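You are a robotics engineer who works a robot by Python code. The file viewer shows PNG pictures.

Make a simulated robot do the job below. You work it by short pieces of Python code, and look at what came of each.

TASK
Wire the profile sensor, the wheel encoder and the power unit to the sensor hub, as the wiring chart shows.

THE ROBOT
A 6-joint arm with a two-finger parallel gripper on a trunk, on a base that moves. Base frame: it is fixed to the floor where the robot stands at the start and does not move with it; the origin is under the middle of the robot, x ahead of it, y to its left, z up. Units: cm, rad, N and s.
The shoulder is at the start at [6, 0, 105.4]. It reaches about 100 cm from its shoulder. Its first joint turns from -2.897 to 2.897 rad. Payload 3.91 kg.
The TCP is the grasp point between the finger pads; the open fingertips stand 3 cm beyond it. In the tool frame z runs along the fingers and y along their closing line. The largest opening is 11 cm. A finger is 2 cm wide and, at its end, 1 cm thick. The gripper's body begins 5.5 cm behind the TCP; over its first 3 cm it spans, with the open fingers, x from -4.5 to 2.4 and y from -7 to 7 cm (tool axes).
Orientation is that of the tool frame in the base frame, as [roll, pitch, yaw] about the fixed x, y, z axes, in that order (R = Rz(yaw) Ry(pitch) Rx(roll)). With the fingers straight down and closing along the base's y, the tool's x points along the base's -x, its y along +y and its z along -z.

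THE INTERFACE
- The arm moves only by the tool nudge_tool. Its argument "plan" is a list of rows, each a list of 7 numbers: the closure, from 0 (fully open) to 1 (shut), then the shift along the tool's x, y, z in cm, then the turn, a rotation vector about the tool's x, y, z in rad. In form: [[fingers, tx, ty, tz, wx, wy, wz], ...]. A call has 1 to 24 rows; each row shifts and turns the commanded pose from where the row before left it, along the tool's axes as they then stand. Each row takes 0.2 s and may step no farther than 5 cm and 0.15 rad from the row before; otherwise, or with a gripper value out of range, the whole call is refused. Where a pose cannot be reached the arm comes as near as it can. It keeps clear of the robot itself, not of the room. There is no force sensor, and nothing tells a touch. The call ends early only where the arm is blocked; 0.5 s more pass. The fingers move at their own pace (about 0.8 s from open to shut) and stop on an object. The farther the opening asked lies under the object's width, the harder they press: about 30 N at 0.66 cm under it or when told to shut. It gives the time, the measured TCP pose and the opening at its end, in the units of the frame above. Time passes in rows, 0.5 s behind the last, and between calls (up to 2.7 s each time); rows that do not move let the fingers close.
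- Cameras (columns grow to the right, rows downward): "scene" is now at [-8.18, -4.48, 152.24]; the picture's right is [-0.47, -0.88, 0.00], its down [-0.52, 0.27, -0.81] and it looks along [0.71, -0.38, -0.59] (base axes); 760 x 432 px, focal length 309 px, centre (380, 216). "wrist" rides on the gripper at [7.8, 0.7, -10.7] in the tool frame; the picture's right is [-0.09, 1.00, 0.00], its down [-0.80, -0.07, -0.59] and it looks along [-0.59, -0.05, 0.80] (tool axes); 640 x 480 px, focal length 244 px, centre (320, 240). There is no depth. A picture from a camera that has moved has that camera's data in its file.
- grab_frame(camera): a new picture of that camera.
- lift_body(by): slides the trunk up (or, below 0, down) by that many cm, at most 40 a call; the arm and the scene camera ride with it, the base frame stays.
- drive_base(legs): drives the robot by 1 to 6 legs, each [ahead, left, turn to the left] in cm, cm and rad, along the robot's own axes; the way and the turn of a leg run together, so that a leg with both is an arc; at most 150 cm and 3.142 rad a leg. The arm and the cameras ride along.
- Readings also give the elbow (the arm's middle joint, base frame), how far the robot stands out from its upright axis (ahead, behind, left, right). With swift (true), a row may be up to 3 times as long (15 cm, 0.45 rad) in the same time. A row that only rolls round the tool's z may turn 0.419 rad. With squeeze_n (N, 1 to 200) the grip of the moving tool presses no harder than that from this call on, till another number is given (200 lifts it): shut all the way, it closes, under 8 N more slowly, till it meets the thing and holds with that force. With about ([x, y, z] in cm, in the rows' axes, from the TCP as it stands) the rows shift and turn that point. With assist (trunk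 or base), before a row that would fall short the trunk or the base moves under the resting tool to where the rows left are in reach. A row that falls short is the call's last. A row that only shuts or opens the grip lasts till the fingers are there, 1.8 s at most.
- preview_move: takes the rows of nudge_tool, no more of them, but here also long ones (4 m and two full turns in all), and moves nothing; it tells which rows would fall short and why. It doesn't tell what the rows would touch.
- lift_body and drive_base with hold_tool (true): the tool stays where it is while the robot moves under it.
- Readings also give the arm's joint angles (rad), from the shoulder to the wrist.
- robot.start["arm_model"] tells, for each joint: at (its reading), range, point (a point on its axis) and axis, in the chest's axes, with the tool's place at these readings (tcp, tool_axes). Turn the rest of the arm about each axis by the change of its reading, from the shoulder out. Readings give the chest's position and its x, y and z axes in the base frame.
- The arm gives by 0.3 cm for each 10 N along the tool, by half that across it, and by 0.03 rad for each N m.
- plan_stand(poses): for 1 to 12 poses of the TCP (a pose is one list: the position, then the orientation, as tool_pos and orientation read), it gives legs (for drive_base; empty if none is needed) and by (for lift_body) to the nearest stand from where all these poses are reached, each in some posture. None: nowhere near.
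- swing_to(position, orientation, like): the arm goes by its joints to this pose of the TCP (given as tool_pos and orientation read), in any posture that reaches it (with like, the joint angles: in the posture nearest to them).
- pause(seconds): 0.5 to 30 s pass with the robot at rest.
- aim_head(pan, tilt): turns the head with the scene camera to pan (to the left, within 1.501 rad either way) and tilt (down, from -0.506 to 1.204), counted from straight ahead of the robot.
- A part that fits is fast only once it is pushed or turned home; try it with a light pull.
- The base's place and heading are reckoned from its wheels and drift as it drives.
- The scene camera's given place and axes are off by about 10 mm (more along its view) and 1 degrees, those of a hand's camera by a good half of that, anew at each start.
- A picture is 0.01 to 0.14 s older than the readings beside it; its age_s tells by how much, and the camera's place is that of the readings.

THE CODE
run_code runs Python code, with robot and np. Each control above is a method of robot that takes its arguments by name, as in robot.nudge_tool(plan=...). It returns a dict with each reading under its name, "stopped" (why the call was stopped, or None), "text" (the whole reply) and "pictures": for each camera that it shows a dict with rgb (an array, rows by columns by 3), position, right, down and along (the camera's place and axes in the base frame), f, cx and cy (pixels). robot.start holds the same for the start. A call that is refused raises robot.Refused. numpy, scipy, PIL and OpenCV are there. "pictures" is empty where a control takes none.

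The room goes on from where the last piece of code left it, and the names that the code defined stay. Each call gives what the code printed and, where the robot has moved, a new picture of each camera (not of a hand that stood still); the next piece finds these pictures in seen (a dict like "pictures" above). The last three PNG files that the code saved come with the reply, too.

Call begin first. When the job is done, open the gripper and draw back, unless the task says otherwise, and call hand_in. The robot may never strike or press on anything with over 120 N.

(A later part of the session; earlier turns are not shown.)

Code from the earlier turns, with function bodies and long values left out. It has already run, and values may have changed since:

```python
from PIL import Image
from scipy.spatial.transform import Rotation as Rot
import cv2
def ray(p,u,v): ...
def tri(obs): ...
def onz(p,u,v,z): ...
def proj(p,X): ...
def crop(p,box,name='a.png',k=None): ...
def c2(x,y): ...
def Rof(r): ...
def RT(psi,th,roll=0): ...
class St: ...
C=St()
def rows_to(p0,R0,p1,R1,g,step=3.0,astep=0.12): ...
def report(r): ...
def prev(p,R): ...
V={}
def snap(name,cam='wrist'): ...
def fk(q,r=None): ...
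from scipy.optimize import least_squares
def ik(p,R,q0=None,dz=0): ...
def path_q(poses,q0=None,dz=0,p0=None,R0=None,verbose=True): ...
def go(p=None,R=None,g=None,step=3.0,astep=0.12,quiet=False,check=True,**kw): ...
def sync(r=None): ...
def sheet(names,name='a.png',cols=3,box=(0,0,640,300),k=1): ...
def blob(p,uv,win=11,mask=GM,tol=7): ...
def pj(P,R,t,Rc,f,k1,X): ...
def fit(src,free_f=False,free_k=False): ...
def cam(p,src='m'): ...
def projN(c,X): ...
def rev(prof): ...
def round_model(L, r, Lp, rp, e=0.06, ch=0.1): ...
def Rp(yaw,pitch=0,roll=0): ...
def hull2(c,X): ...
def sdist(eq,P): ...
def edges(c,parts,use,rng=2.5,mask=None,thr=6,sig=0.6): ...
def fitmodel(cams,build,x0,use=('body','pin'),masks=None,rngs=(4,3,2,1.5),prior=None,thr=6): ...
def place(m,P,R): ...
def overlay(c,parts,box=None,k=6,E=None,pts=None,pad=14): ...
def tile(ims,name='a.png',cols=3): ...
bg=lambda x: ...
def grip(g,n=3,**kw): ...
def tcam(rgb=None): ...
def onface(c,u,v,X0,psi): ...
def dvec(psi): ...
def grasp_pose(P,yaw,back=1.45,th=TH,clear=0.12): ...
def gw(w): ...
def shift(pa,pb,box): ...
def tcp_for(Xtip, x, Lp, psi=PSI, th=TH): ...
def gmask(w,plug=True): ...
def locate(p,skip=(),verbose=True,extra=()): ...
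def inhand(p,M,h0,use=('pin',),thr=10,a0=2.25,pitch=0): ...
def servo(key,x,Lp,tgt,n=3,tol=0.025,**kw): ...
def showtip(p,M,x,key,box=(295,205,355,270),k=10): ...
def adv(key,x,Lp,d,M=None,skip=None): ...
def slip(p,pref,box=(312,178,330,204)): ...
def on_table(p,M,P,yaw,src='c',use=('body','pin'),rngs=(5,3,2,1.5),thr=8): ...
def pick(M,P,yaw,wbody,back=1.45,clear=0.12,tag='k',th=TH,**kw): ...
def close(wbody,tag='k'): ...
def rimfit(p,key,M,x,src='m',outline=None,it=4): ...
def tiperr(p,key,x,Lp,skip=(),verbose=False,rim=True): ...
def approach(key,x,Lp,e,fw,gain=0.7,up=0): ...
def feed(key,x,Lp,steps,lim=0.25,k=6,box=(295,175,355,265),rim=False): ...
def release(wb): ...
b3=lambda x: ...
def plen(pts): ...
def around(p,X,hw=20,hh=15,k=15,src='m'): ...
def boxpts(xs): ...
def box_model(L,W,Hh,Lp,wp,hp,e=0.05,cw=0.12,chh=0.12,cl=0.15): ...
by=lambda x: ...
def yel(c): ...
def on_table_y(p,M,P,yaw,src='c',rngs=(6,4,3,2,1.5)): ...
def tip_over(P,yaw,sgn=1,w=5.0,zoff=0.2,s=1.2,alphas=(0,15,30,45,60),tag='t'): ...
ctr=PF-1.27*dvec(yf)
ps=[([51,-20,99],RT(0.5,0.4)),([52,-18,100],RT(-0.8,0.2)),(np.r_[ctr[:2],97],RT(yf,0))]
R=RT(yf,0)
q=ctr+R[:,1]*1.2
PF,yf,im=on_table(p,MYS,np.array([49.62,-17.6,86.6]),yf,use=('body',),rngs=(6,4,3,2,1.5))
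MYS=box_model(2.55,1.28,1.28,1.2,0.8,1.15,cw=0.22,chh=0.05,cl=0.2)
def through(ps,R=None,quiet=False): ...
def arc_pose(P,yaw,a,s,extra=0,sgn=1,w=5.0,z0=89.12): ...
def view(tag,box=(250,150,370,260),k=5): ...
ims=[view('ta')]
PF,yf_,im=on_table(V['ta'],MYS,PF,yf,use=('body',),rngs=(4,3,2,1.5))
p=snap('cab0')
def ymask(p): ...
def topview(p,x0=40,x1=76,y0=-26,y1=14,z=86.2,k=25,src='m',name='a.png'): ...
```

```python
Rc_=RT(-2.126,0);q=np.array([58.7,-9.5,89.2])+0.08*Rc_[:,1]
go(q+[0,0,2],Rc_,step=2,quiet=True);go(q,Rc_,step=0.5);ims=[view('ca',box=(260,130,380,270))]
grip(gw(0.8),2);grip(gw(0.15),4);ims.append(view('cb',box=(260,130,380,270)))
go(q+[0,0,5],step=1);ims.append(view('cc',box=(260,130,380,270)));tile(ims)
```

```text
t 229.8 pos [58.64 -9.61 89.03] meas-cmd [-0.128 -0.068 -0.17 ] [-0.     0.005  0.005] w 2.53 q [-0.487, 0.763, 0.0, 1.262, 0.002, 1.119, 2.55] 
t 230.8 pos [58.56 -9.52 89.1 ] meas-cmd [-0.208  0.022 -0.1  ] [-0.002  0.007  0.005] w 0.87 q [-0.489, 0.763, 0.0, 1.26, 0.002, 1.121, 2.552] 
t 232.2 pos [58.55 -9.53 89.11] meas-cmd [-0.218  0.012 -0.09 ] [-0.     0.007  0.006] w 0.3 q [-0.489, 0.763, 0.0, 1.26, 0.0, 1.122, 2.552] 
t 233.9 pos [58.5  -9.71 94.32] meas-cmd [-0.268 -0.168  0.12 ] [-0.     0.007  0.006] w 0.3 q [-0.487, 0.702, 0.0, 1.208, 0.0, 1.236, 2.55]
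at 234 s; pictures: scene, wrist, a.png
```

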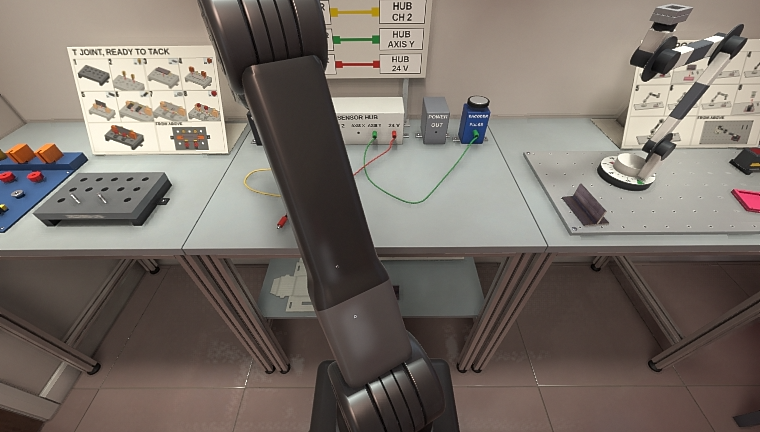

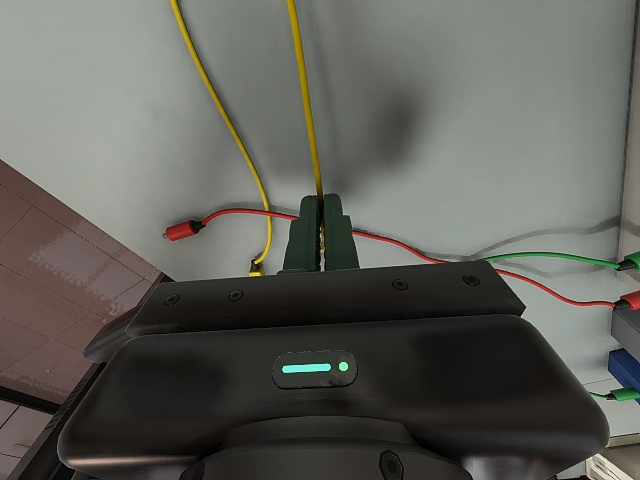

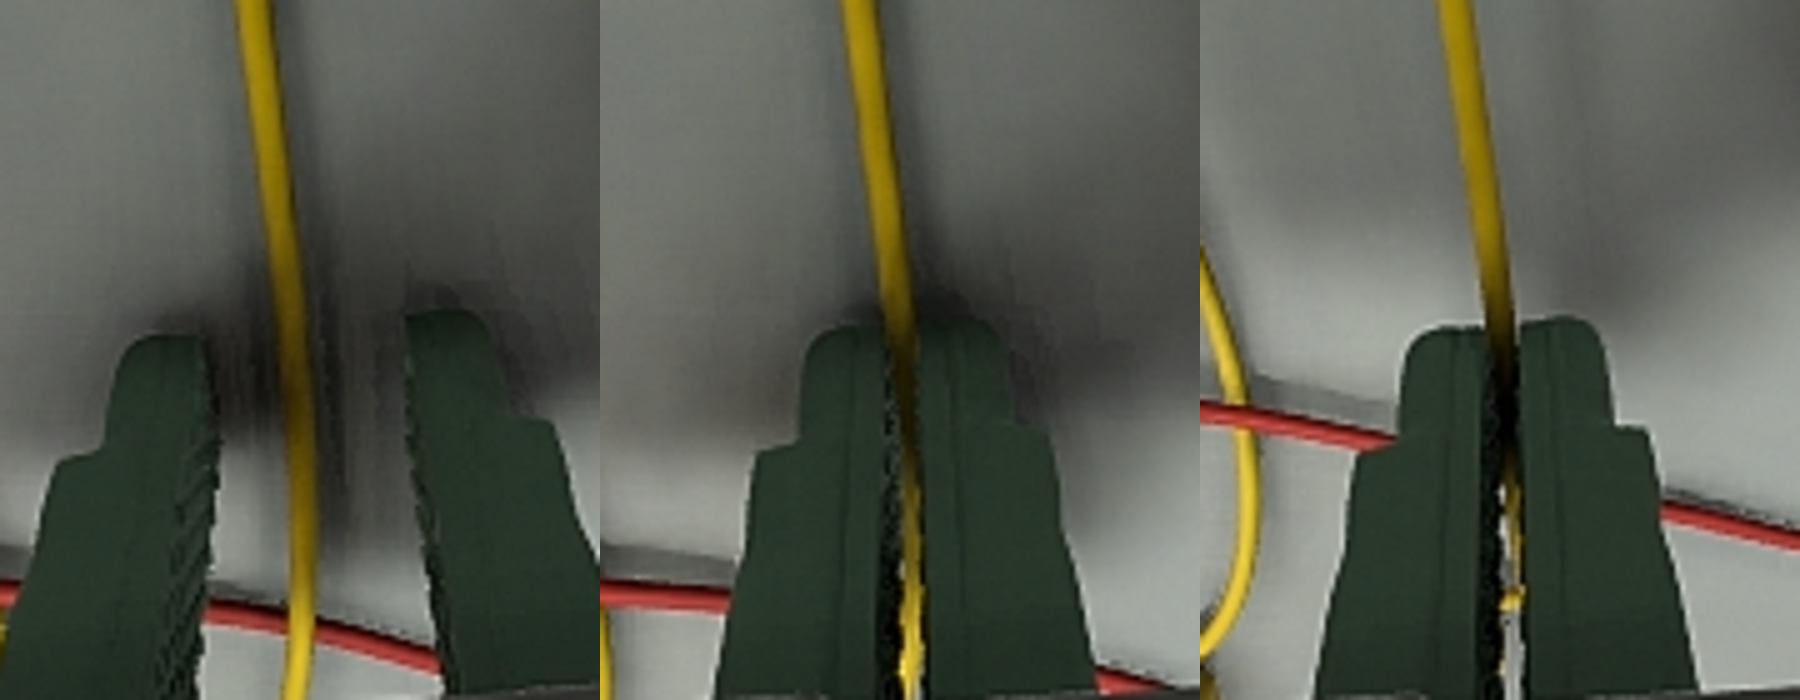

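```python
ims=[]
for P_ in([57.5,-11.5,97.5],[56.5,-12.5,100.5],[57,-11.5,103.5]):
    go(P_,step=0.7);ims.append(view('h',box=(260,110,380,270)))
tile(ims)
```

```text
t 235.7 pos [ 57.18 -11.51  97.35] meas-cmd [-0.32 -0.01 -0.15] [-0.     0.007  0.004] w 0.3 q [-0.464, 0.632, 0.0, 1.23, 0.0, 1.285, 2.527] 
t 237.2 pos [ 56.41 -12.58 100.28] meas-cmd [-0.09 -0.08 -0.22] [0.    0.006 0.006] w 0.3 q [-0.454, 0.579, 0.0, 1.223, 0.0, 1.342, 2.519] 
t 238.9 pos [ 56.97 -11.52 103.44] meas-cmd [-0.03 -0.02 -0.06] [-0.     0.007  0.006] w 0.3 q [-0.466, 0.574, 0.0, 1.141, 0.0, 1.431, 2.531]
at 239 s; pictures: scene, wrist, a.png
```

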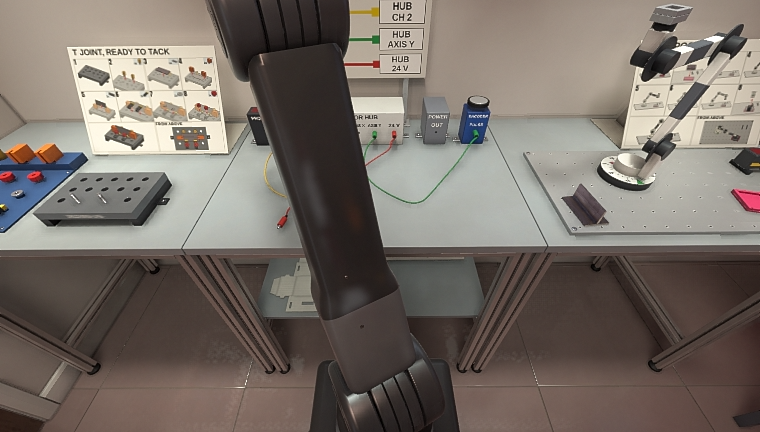

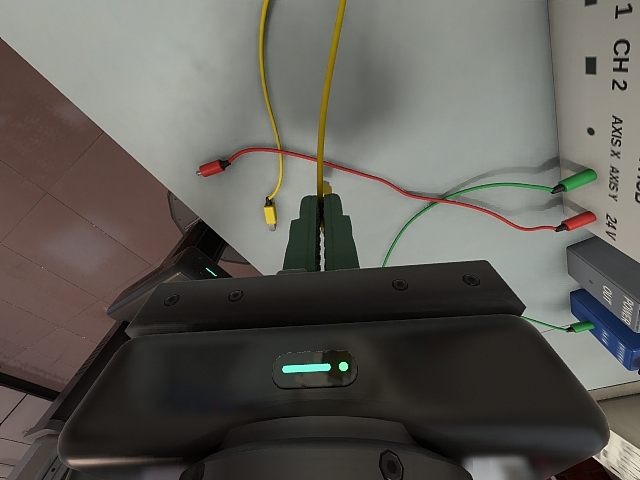

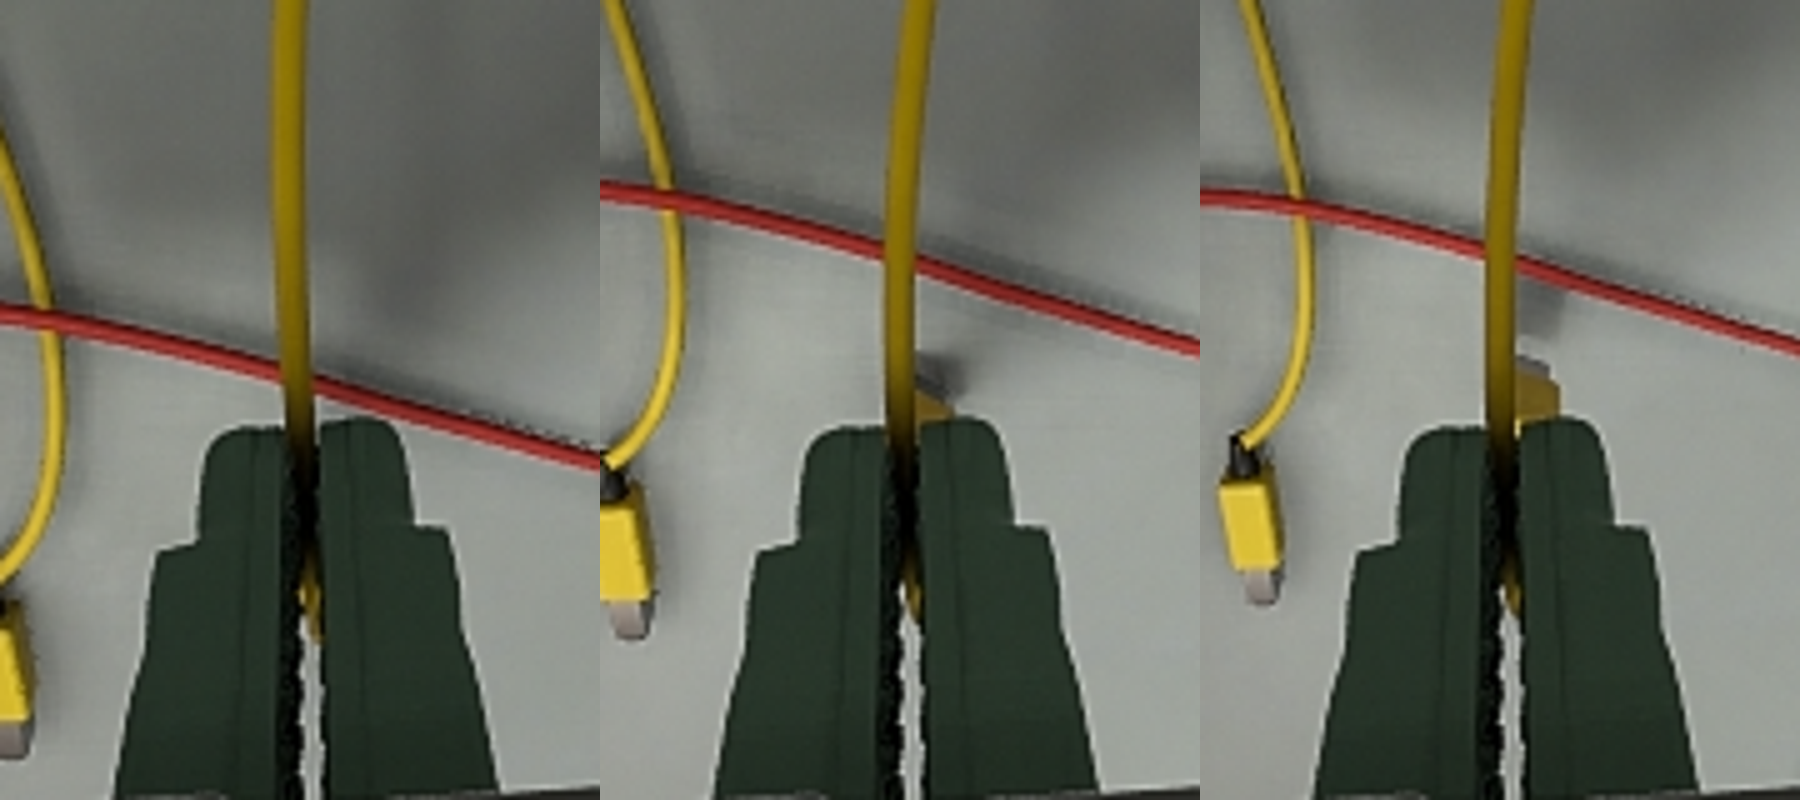

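```python
def at_tip(X,R):return np.array(X,float)-3*R[:,2]
R1_=RT(-1.7,0.35)
path_q([(at_tip([68,-3,100.5],R1_),R1_)])
go(at_tip([68,-3,100.5],R1_),R1_,step=0.8,astep=0.06);r=robot.pause(seconds=1.5);p=snap('h1');crop(p,(270,100,390,220),'a.png',9)
```

```text
end q [-0.61   1.078  0.342 -0.29   1.934  2.178] margin [2.252 0.982 0.307 2.573 0.074 0.509] min|q5| 1.51 res 0.0
t 244.7 pos [ 68.01  -1.93 103.23] meas-cmd [-0.123  0.05  -0.088] [0.003 0.004 0.005] w 0.3 q [-0.607, 1.066, 0.0, 0.358, -0.284, 1.927, 2.173] 
a.png (270, 100, 390, 220) x 9
at 246 s; pictures: scene, wrist, a.png
```

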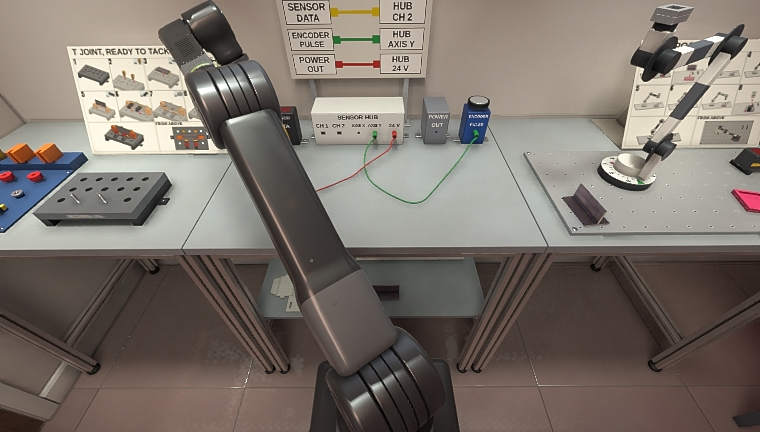

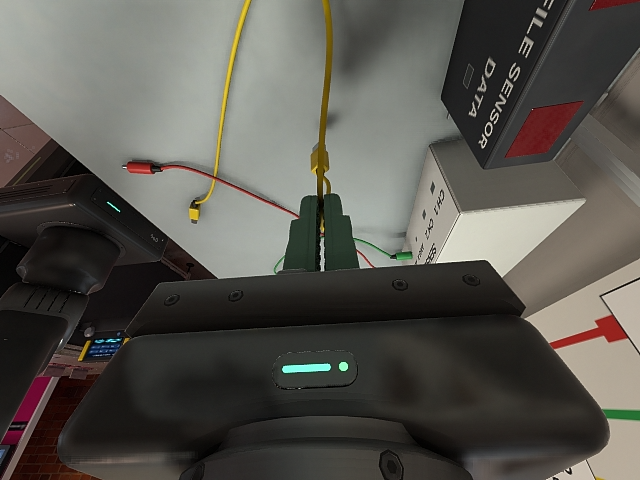

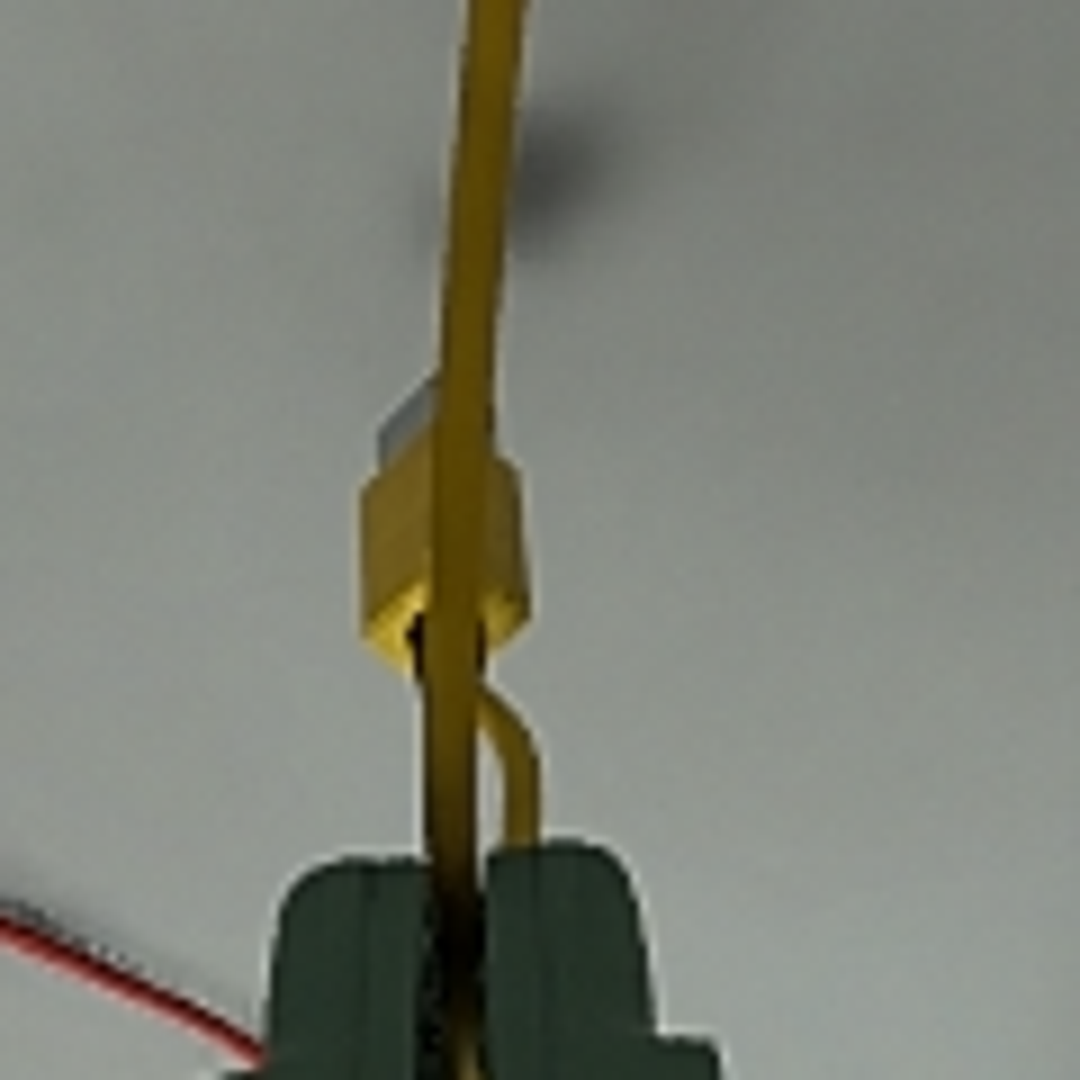

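```python
R2_=Rot.from_rotvec([0,-0.3,0]).as_matrix()@R1_;print(R2_[:,2])
path_q([(at_tip([68,-3,100.5],R2_),R2_)])
go(at_tip([68,-3,100.5],R2_),R2_,step=0.8,astep=0.05);r=robot.pause(seconds=1.5);p=snap('h2');crop(p,(220,100,390,220),'a.png',9)
```

```text
[ 0.235 -0.34  -0.91 ]
end q [-0.657  0.879  0.757 -0.428  1.507  2.381] margin [2.205 1.062 0.464 2.434 0.226 0.621] min|q5| 1.51 res 0.0
t 249.7 pos [ 67.09  -2.14 103.13] meas-cmd [-0.204 -0.16  -0.101] [0.002 0.004 0.001] w 0.3 q [-0.653, 0.873, 0.0, 0.768, -0.421, 1.501, 2.375] 
a.png (220, 100, 390, 220) x 9
at 251 s; pictures: scene, wrist, a.png
```

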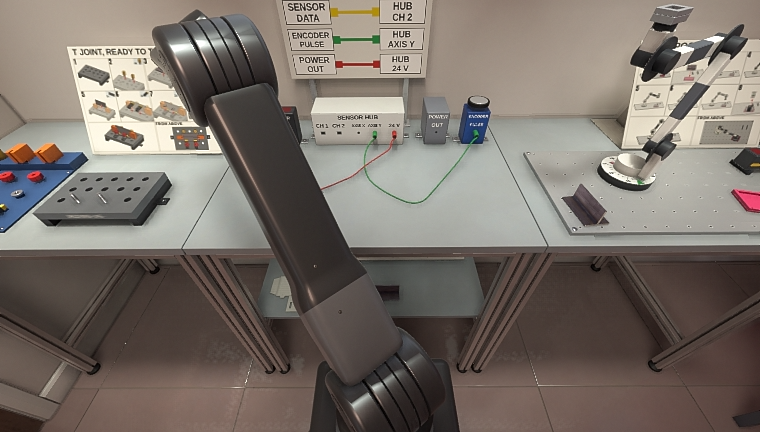

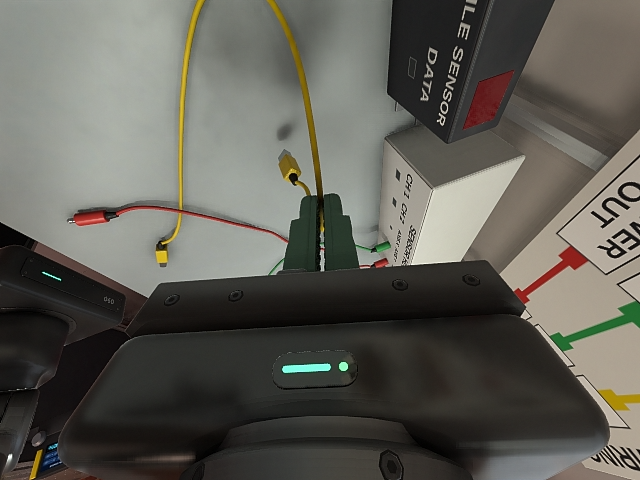

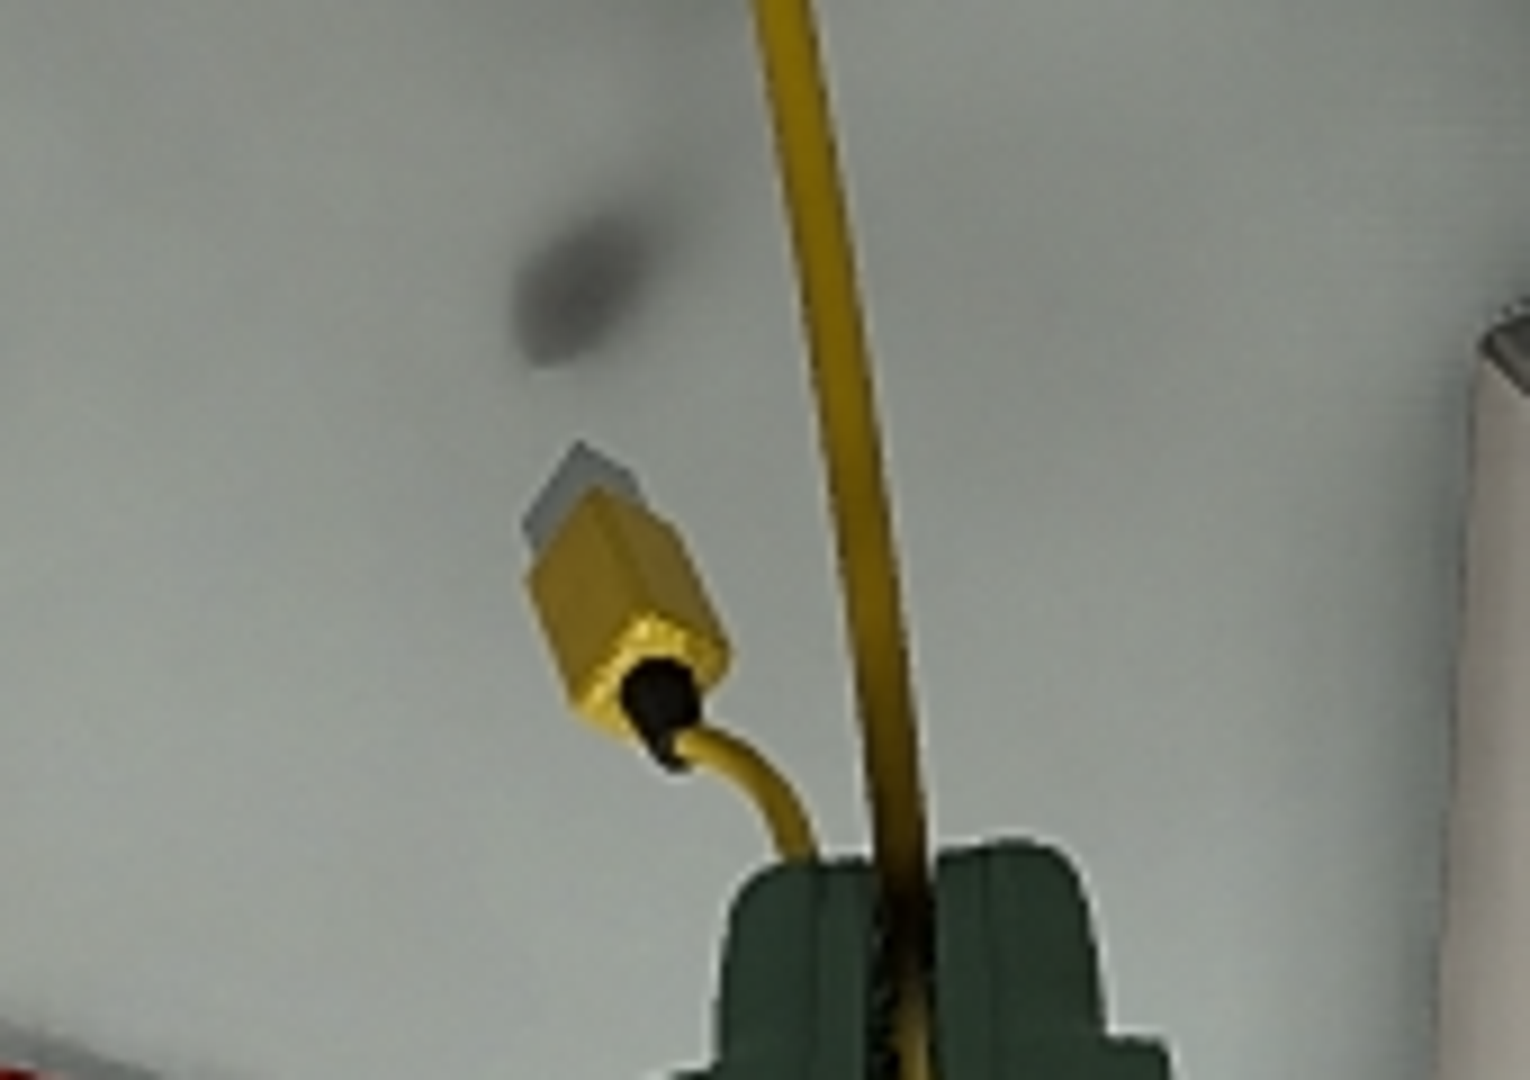

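```python
c=cam('h2');px=lambda x,y:(220+x/9,100+y/9)
# plug frame: x to the tip, y thin direction (wide face normal), z wide direction
obj=np.array([[0,.62,.62],[0,.62,-.62],[0,-.62,.62],[-2.5,.62,.62],[-2.5,.62,-.62],[-2.5,-.62,.62],[1.05,.4,.575],[1.05,.4,-.575],[1.05,-.4,.575],[-3.55,0,0]])
img=np.array([px(597,490),px(530,580),px(678,535),px(655,615),px(578,708),px(728,660),px(582,440),px(520,525),px(632,478),px(678,748)])
best=None
for sz in(1,-1):
  for yw in np.arange(0,6.28,0.8):
    f=lambda x:(projN(c,(obj*[1,1,sz])@Rot.from_rotvec(x[3:]).as_matrix().T+x[:3])-img).ravel()
    so=least_squares(f,np.r_[68,-6,90,Rot.from_matrix(Rp(yw,1.5)).as_rotvec()])
    if best is None or so.cost<best[0]:best=(so.cost,sz,so.x)
print(best);Rh=Rot.from_rotvec(best[2][3:]).as_matrix();print(Rh,'tip',best[2][:3]+1.2*Rh[:,0])
topview(V['h2'],x0=40,x1=82,y0=-26,y1=16,k=20)
```

```text
(np.float64(2.885321110590142), 1, array([66.838, -6.371, 89.508,  1.285, -4.239, -1.341]))
[[-0.    -0.564  0.825]
 [ 0.013  0.825  0.564]
 [-1.     0.011  0.007]] tip [66.838 -6.356 88.308]
at 251 s; pictures: a.png
```

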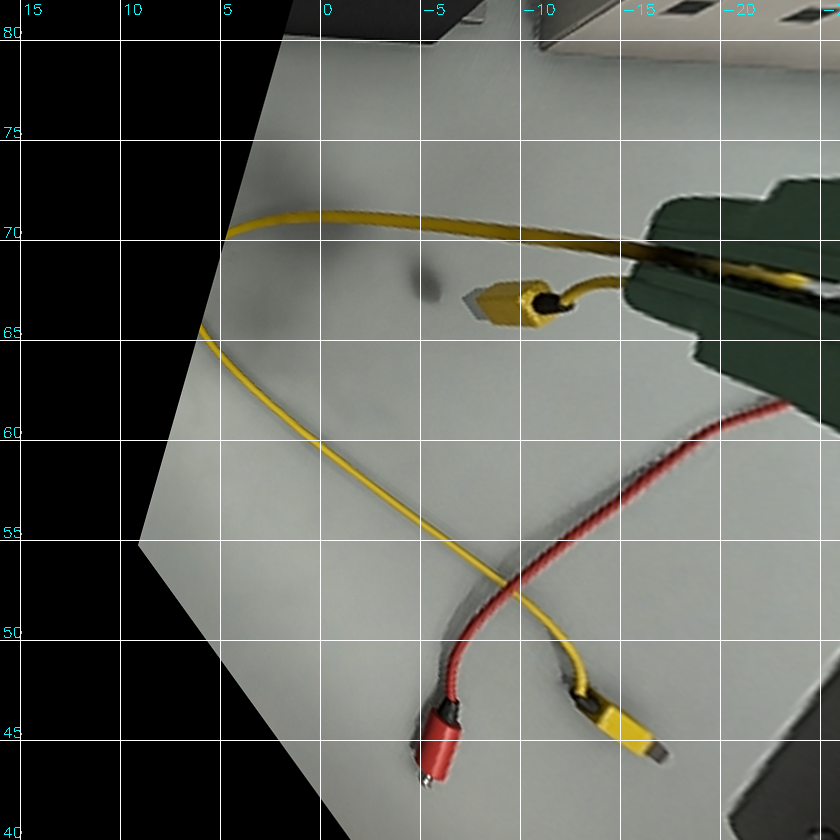

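```python
nv=np.array([-0.564,0.825,0]);T0=np.array([70.0,-11.5,85.95]);off=np.array([1.2,3.35,0]);side=off-nv*(off@nv);print(off@nv,side)
ps=[(at_tip(T0+off+[0,0,14],R2_),R2_),(at_tip(T0+off+[0,0,12.2],R2_),R2_)]+[(at_tip(T0+side*f+nv*a+[0,0,h],R2_),R2_) for a,h,f in((4.5,11.2,0.9),(7,9.5,0.7),(9.3,7.2,0.5))]
path_q(ps);ims=[]
for i,(P_,R_) in enumerate(ps):
    go(P_,R_,step=0.6);ims.append(view('l%d'%i,box=(250,120,410,270),k=4))
tile(ims)
```

```text
2.08695 [2.377 1.628 0.   ]
end q [-0.674  0.88   0.969 -0.441  1.322  2.486] margin [2.188 1.153 0.702 2.421 0.513 0.516] min|q5| 1.32 res 0.0
t 253.8 pos [ 70.44  -7.17 102.74] meas-cmd [-0.054 -0.04   0.059] [0.007 0.006 0.004] w 0.3 q [-0.562, 0.892, 0.0, 0.747, -0.419, 1.466, 2.292] 
t 254.9 pos [ 70.25  -7.17 100.67] meas-cmd [-0.244 -0.04  -0.211] [0.005 0.008 0.002] w 0.3 q [-0.564, 0.899, 0.0, 0.789, -0.422, 1.424, 2.311] 
t 256.4 pos [68.55 -5.41 99.92] meas-cmd [-0.345 -0.108  0.039] [0.002 0.003 0.001] w 0.3 q [-0.599, 0.883, 0.0, 0.843, -0.426, 1.401, 2.36] 
t 258.3 pos [66.83 -3.88 98.18] meas-cmd [-0.18  -0.315 -0.001] [0.002 0.003 0.001] w 0.3 q [-0.635, 0.873, 0.0, 0.916, -0.429, 1.36, 2.421] 
t 259.8 pos [64.95 -2.04 95.71] meas-cmd [-0.287 -0.047 -0.171] [0.002 0.003 0.001] w 0.3 q [-0.672, 0.873, 0.0, 0.986, -0.436, 1.311, 2.485]
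at 260 s; pictures: scene, wrist, a.png
```

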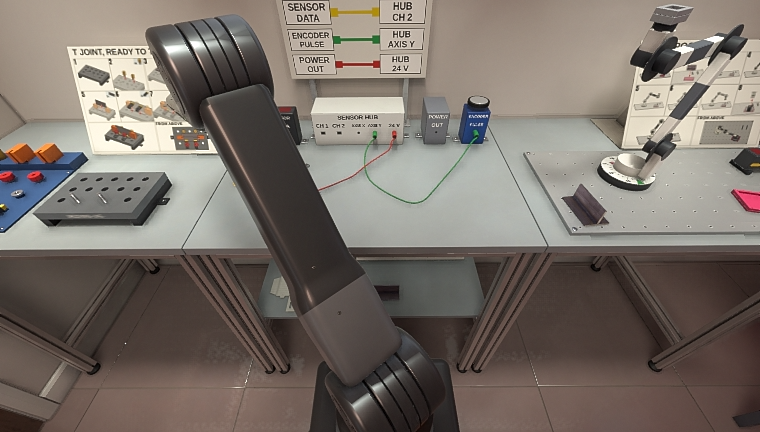

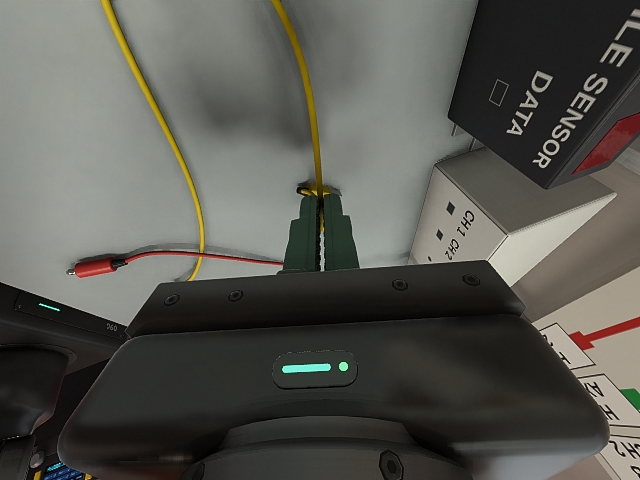

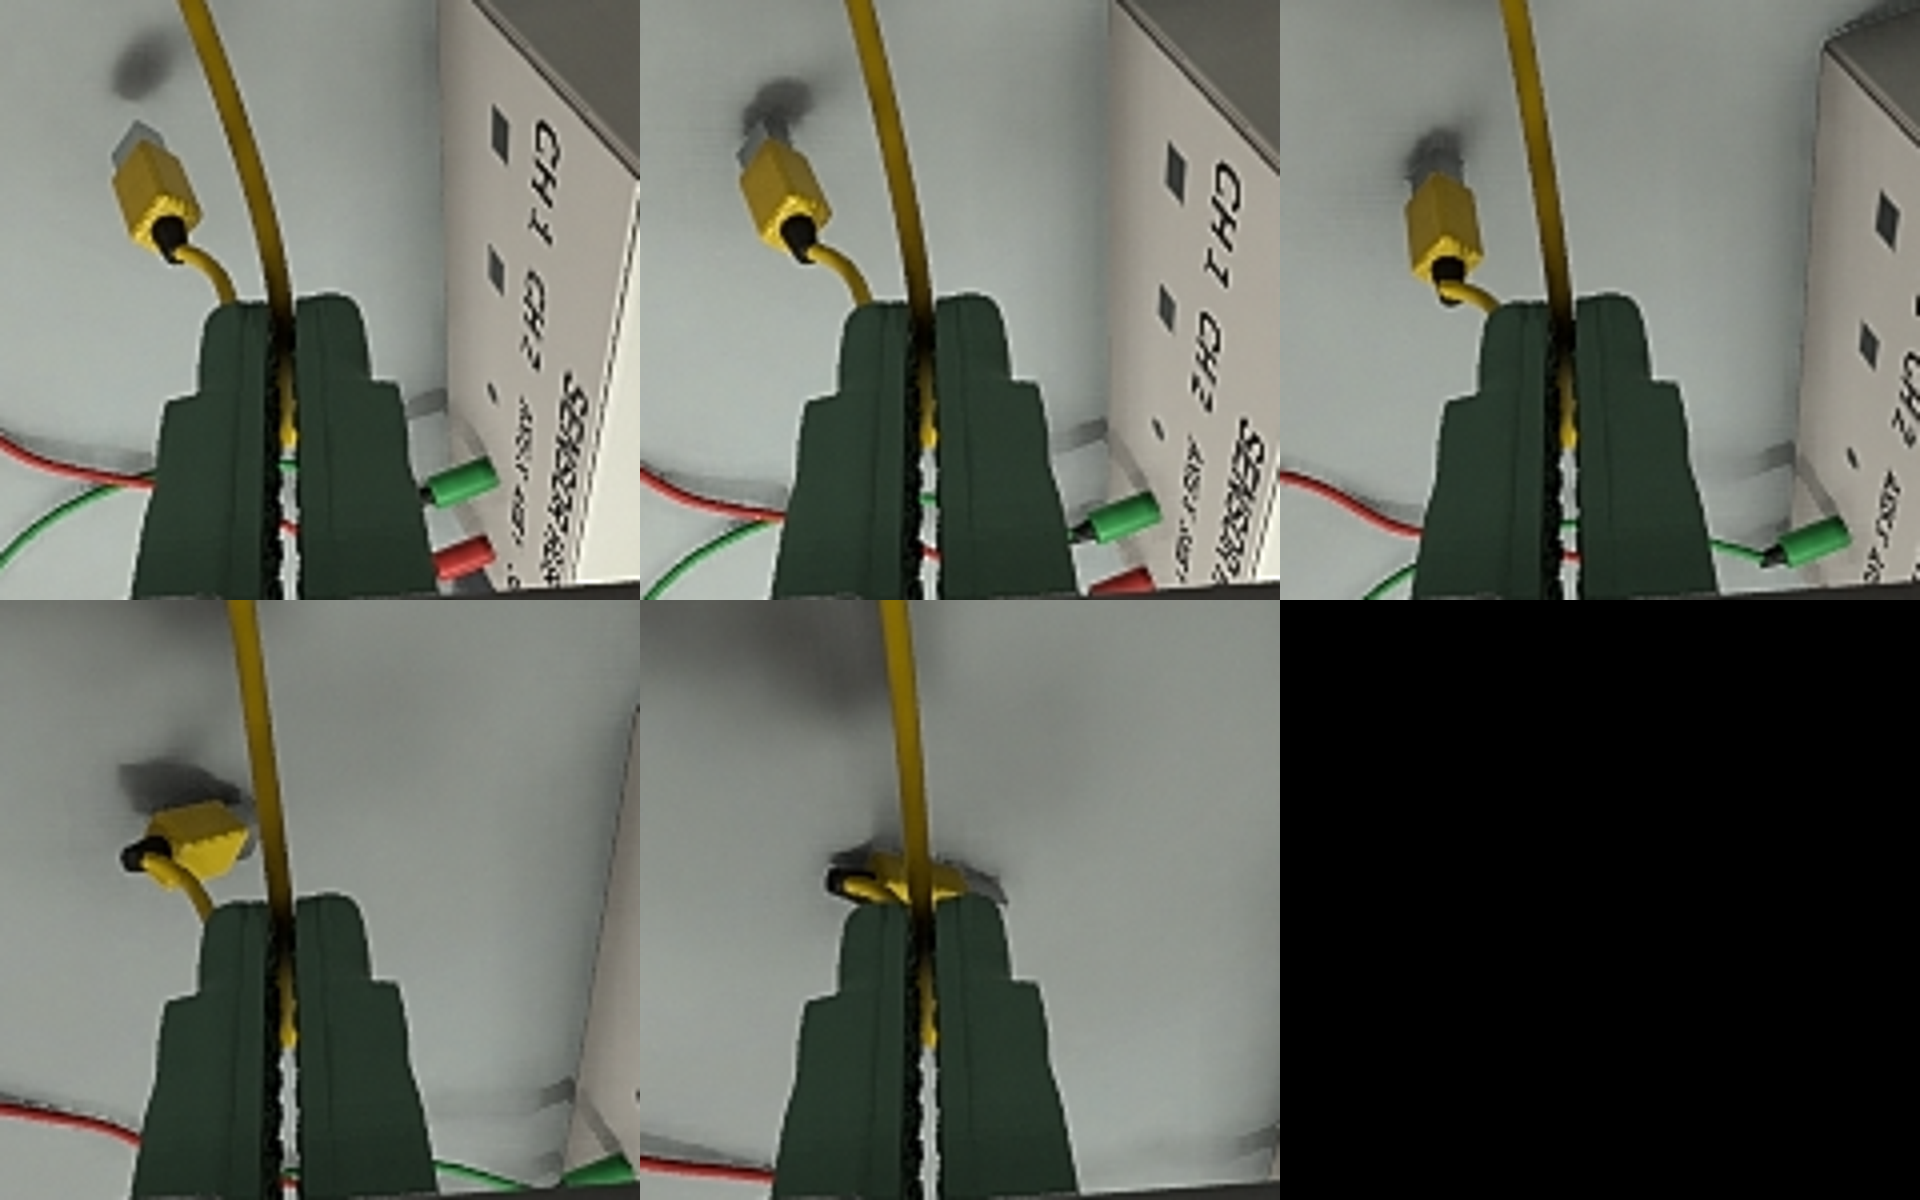

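```python
c=cam('l4');bt=onz(c,298,191,86.6);print(bt,onz(c,341,194,86.6),C.p+3*C.R[:,2])
R3_=RT(-1.5,0.2)
X=bt+np.array([-2.5,7.0,0]);X[2]=87.2
ps=[(at_tip((C.p+3*C.R[:,2]+X)/2+[0,0,0.3],R2_),R2_),(at_tip(X,R3_),R3_)];path_q(ps);ims=[]
for i,(P_,R_) in enumerate(ps):
    go(P_,R_,step=0.6,astep=0.06);ims.append(view('m%d'%i,box=(240,120,420,280),k=3))
grip(gw(2.5),3);ims.append(view('m2',box=(240,120,420,280),k=3));go(C.p+[0,0,6],step=1.5);ims.append(view('m3',box=(240,120,420,280),k=3));tile(ims,cols=2)
```

```text
[64.594 -6.493 86.6  ] [68.534 -9.102 86.6  ] [65.943 -3.013 93.15 ]
end q [-0.672  0.945  0.924 -0.175  1.378  2.157] margin [2.148 1.114 0.89  2.415 0.629 0.447] min|q5| 1.27 res 0.0
t 261.7 pos [63.02 -0.62 93.26] meas-cmd [-0.292 -0.387  0.054] [0.002 0.003 0.001] w 0.3 q [-0.71, 0.878, 0.0, 1.052, -0.442, 1.262, 2.55] 
t 263.4 pos [61.67  0.87 90.2 ] meas-cmd [-0.381 -0.231  0.06 ] [0.004 0.007 0.009] w 0.3 q [-0.67, 0.932, 0.0, 0.948, -0.169, 1.367, 2.147] 
t 264.6 pos [61.77  0.77 90.17] meas-cmd [-0.281 -0.331  0.03 ] [0.004 0.007 0.009] w 2.48 q [-0.67, 0.934, 0.0, 0.944, -0.169, 1.37, 2.145] 
t 265.8 pos [61.69  0.95 96.07] meas-cmd [-0.361 -0.151 -0.07 ] [0.004 0.007 0.009] w 2.48 q [-0.67, 0.88, 0.0, 0.874, -0.166, 1.494, 2.126]
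at 266 s; pictures: scene, wrist, a.png
```

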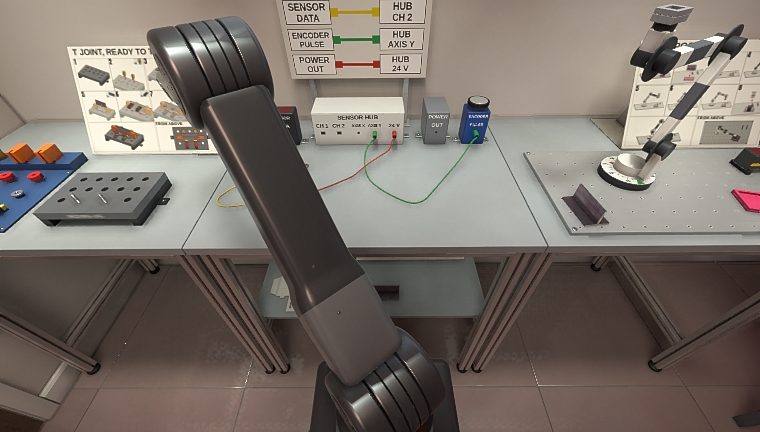

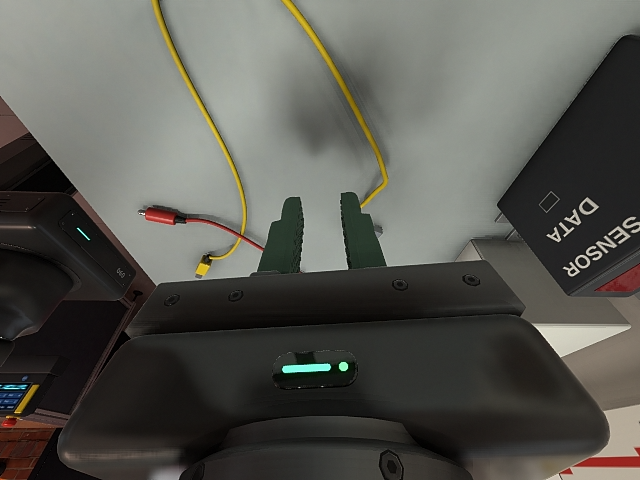

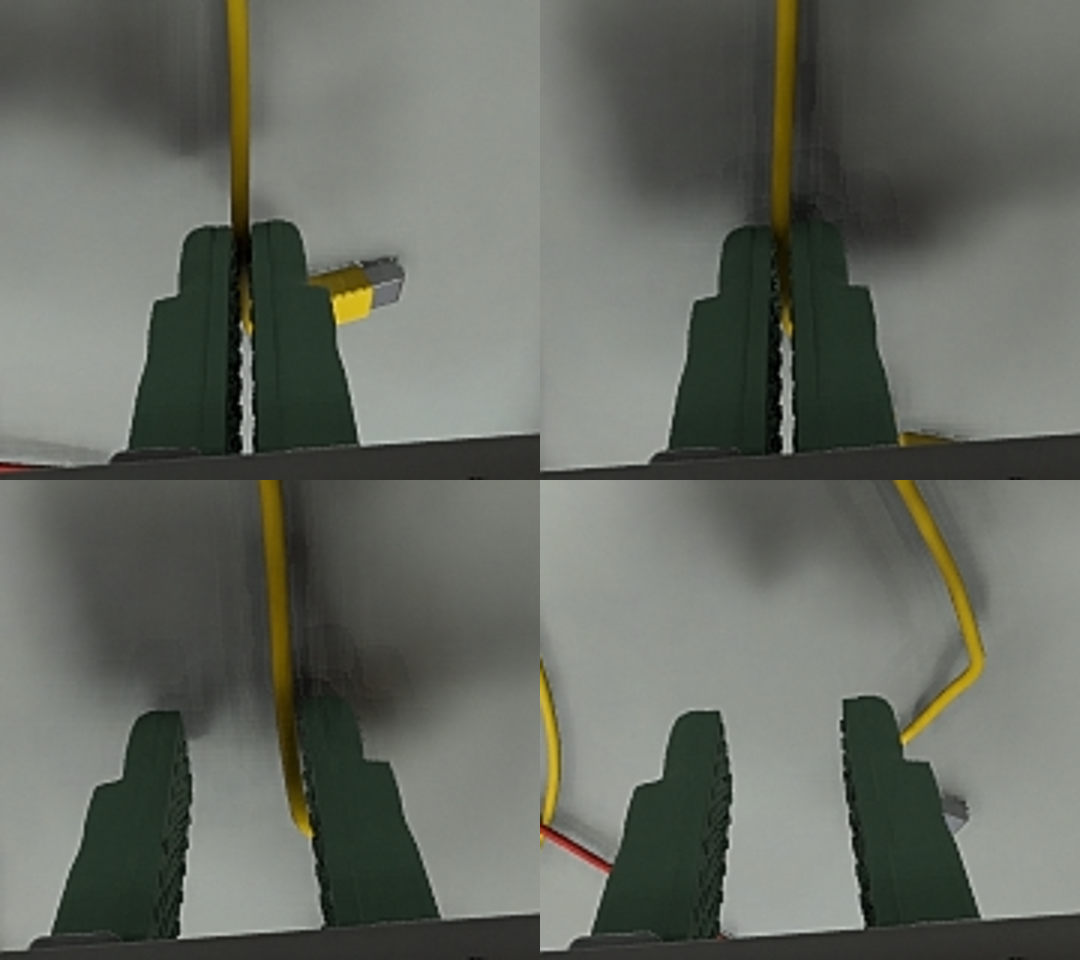

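```python
go([64,-5,100],RT(-0.7,0.2),g=0.0,step=2);go([67,-8,94],RT(-0.2,0.2),step=2);p=snap('yf3');crop(p,(260,90,400,230),'a.png',8)
go([60,-3,105],RT(-0.1,-0.1),step=2);p=snap('ov3');topview(p,x0=38,x1=82,y0=-30,y1=22,k=20,name='b.png')
```

```text
t 267.7 pos [63.78 -5.17 99.82] meas-cmd [-0.22 -0.17 -0.18] [-0.001  0.006  0.005] w 10.95 q [-0.576, 0.756, 0.0, 0.993, -0.188, 1.33, 1.251] 
t 269.2 pos [66.75 -8.09 93.99] meas-cmd [-0.25 -0.09 -0.01] [0.001 0.008 0.005] w 10.95 q [-0.492, 0.81, 0.0, 1.056, -0.126, 1.122, 0.674] 
a.png (260, 90, 400, 230) x 8
t 271.2 pos [ 59.78  -3.21 104.89] meas-cmd [-0.22 -0.21 -0.11] [-0.     0.004  0.005] w 10.95 q [-0.557, 0.742, 0.0, 0.822, 0.059, 1.663, 0.597]
at 271 s; pictures: scene, wrist, a.png, b.png
```

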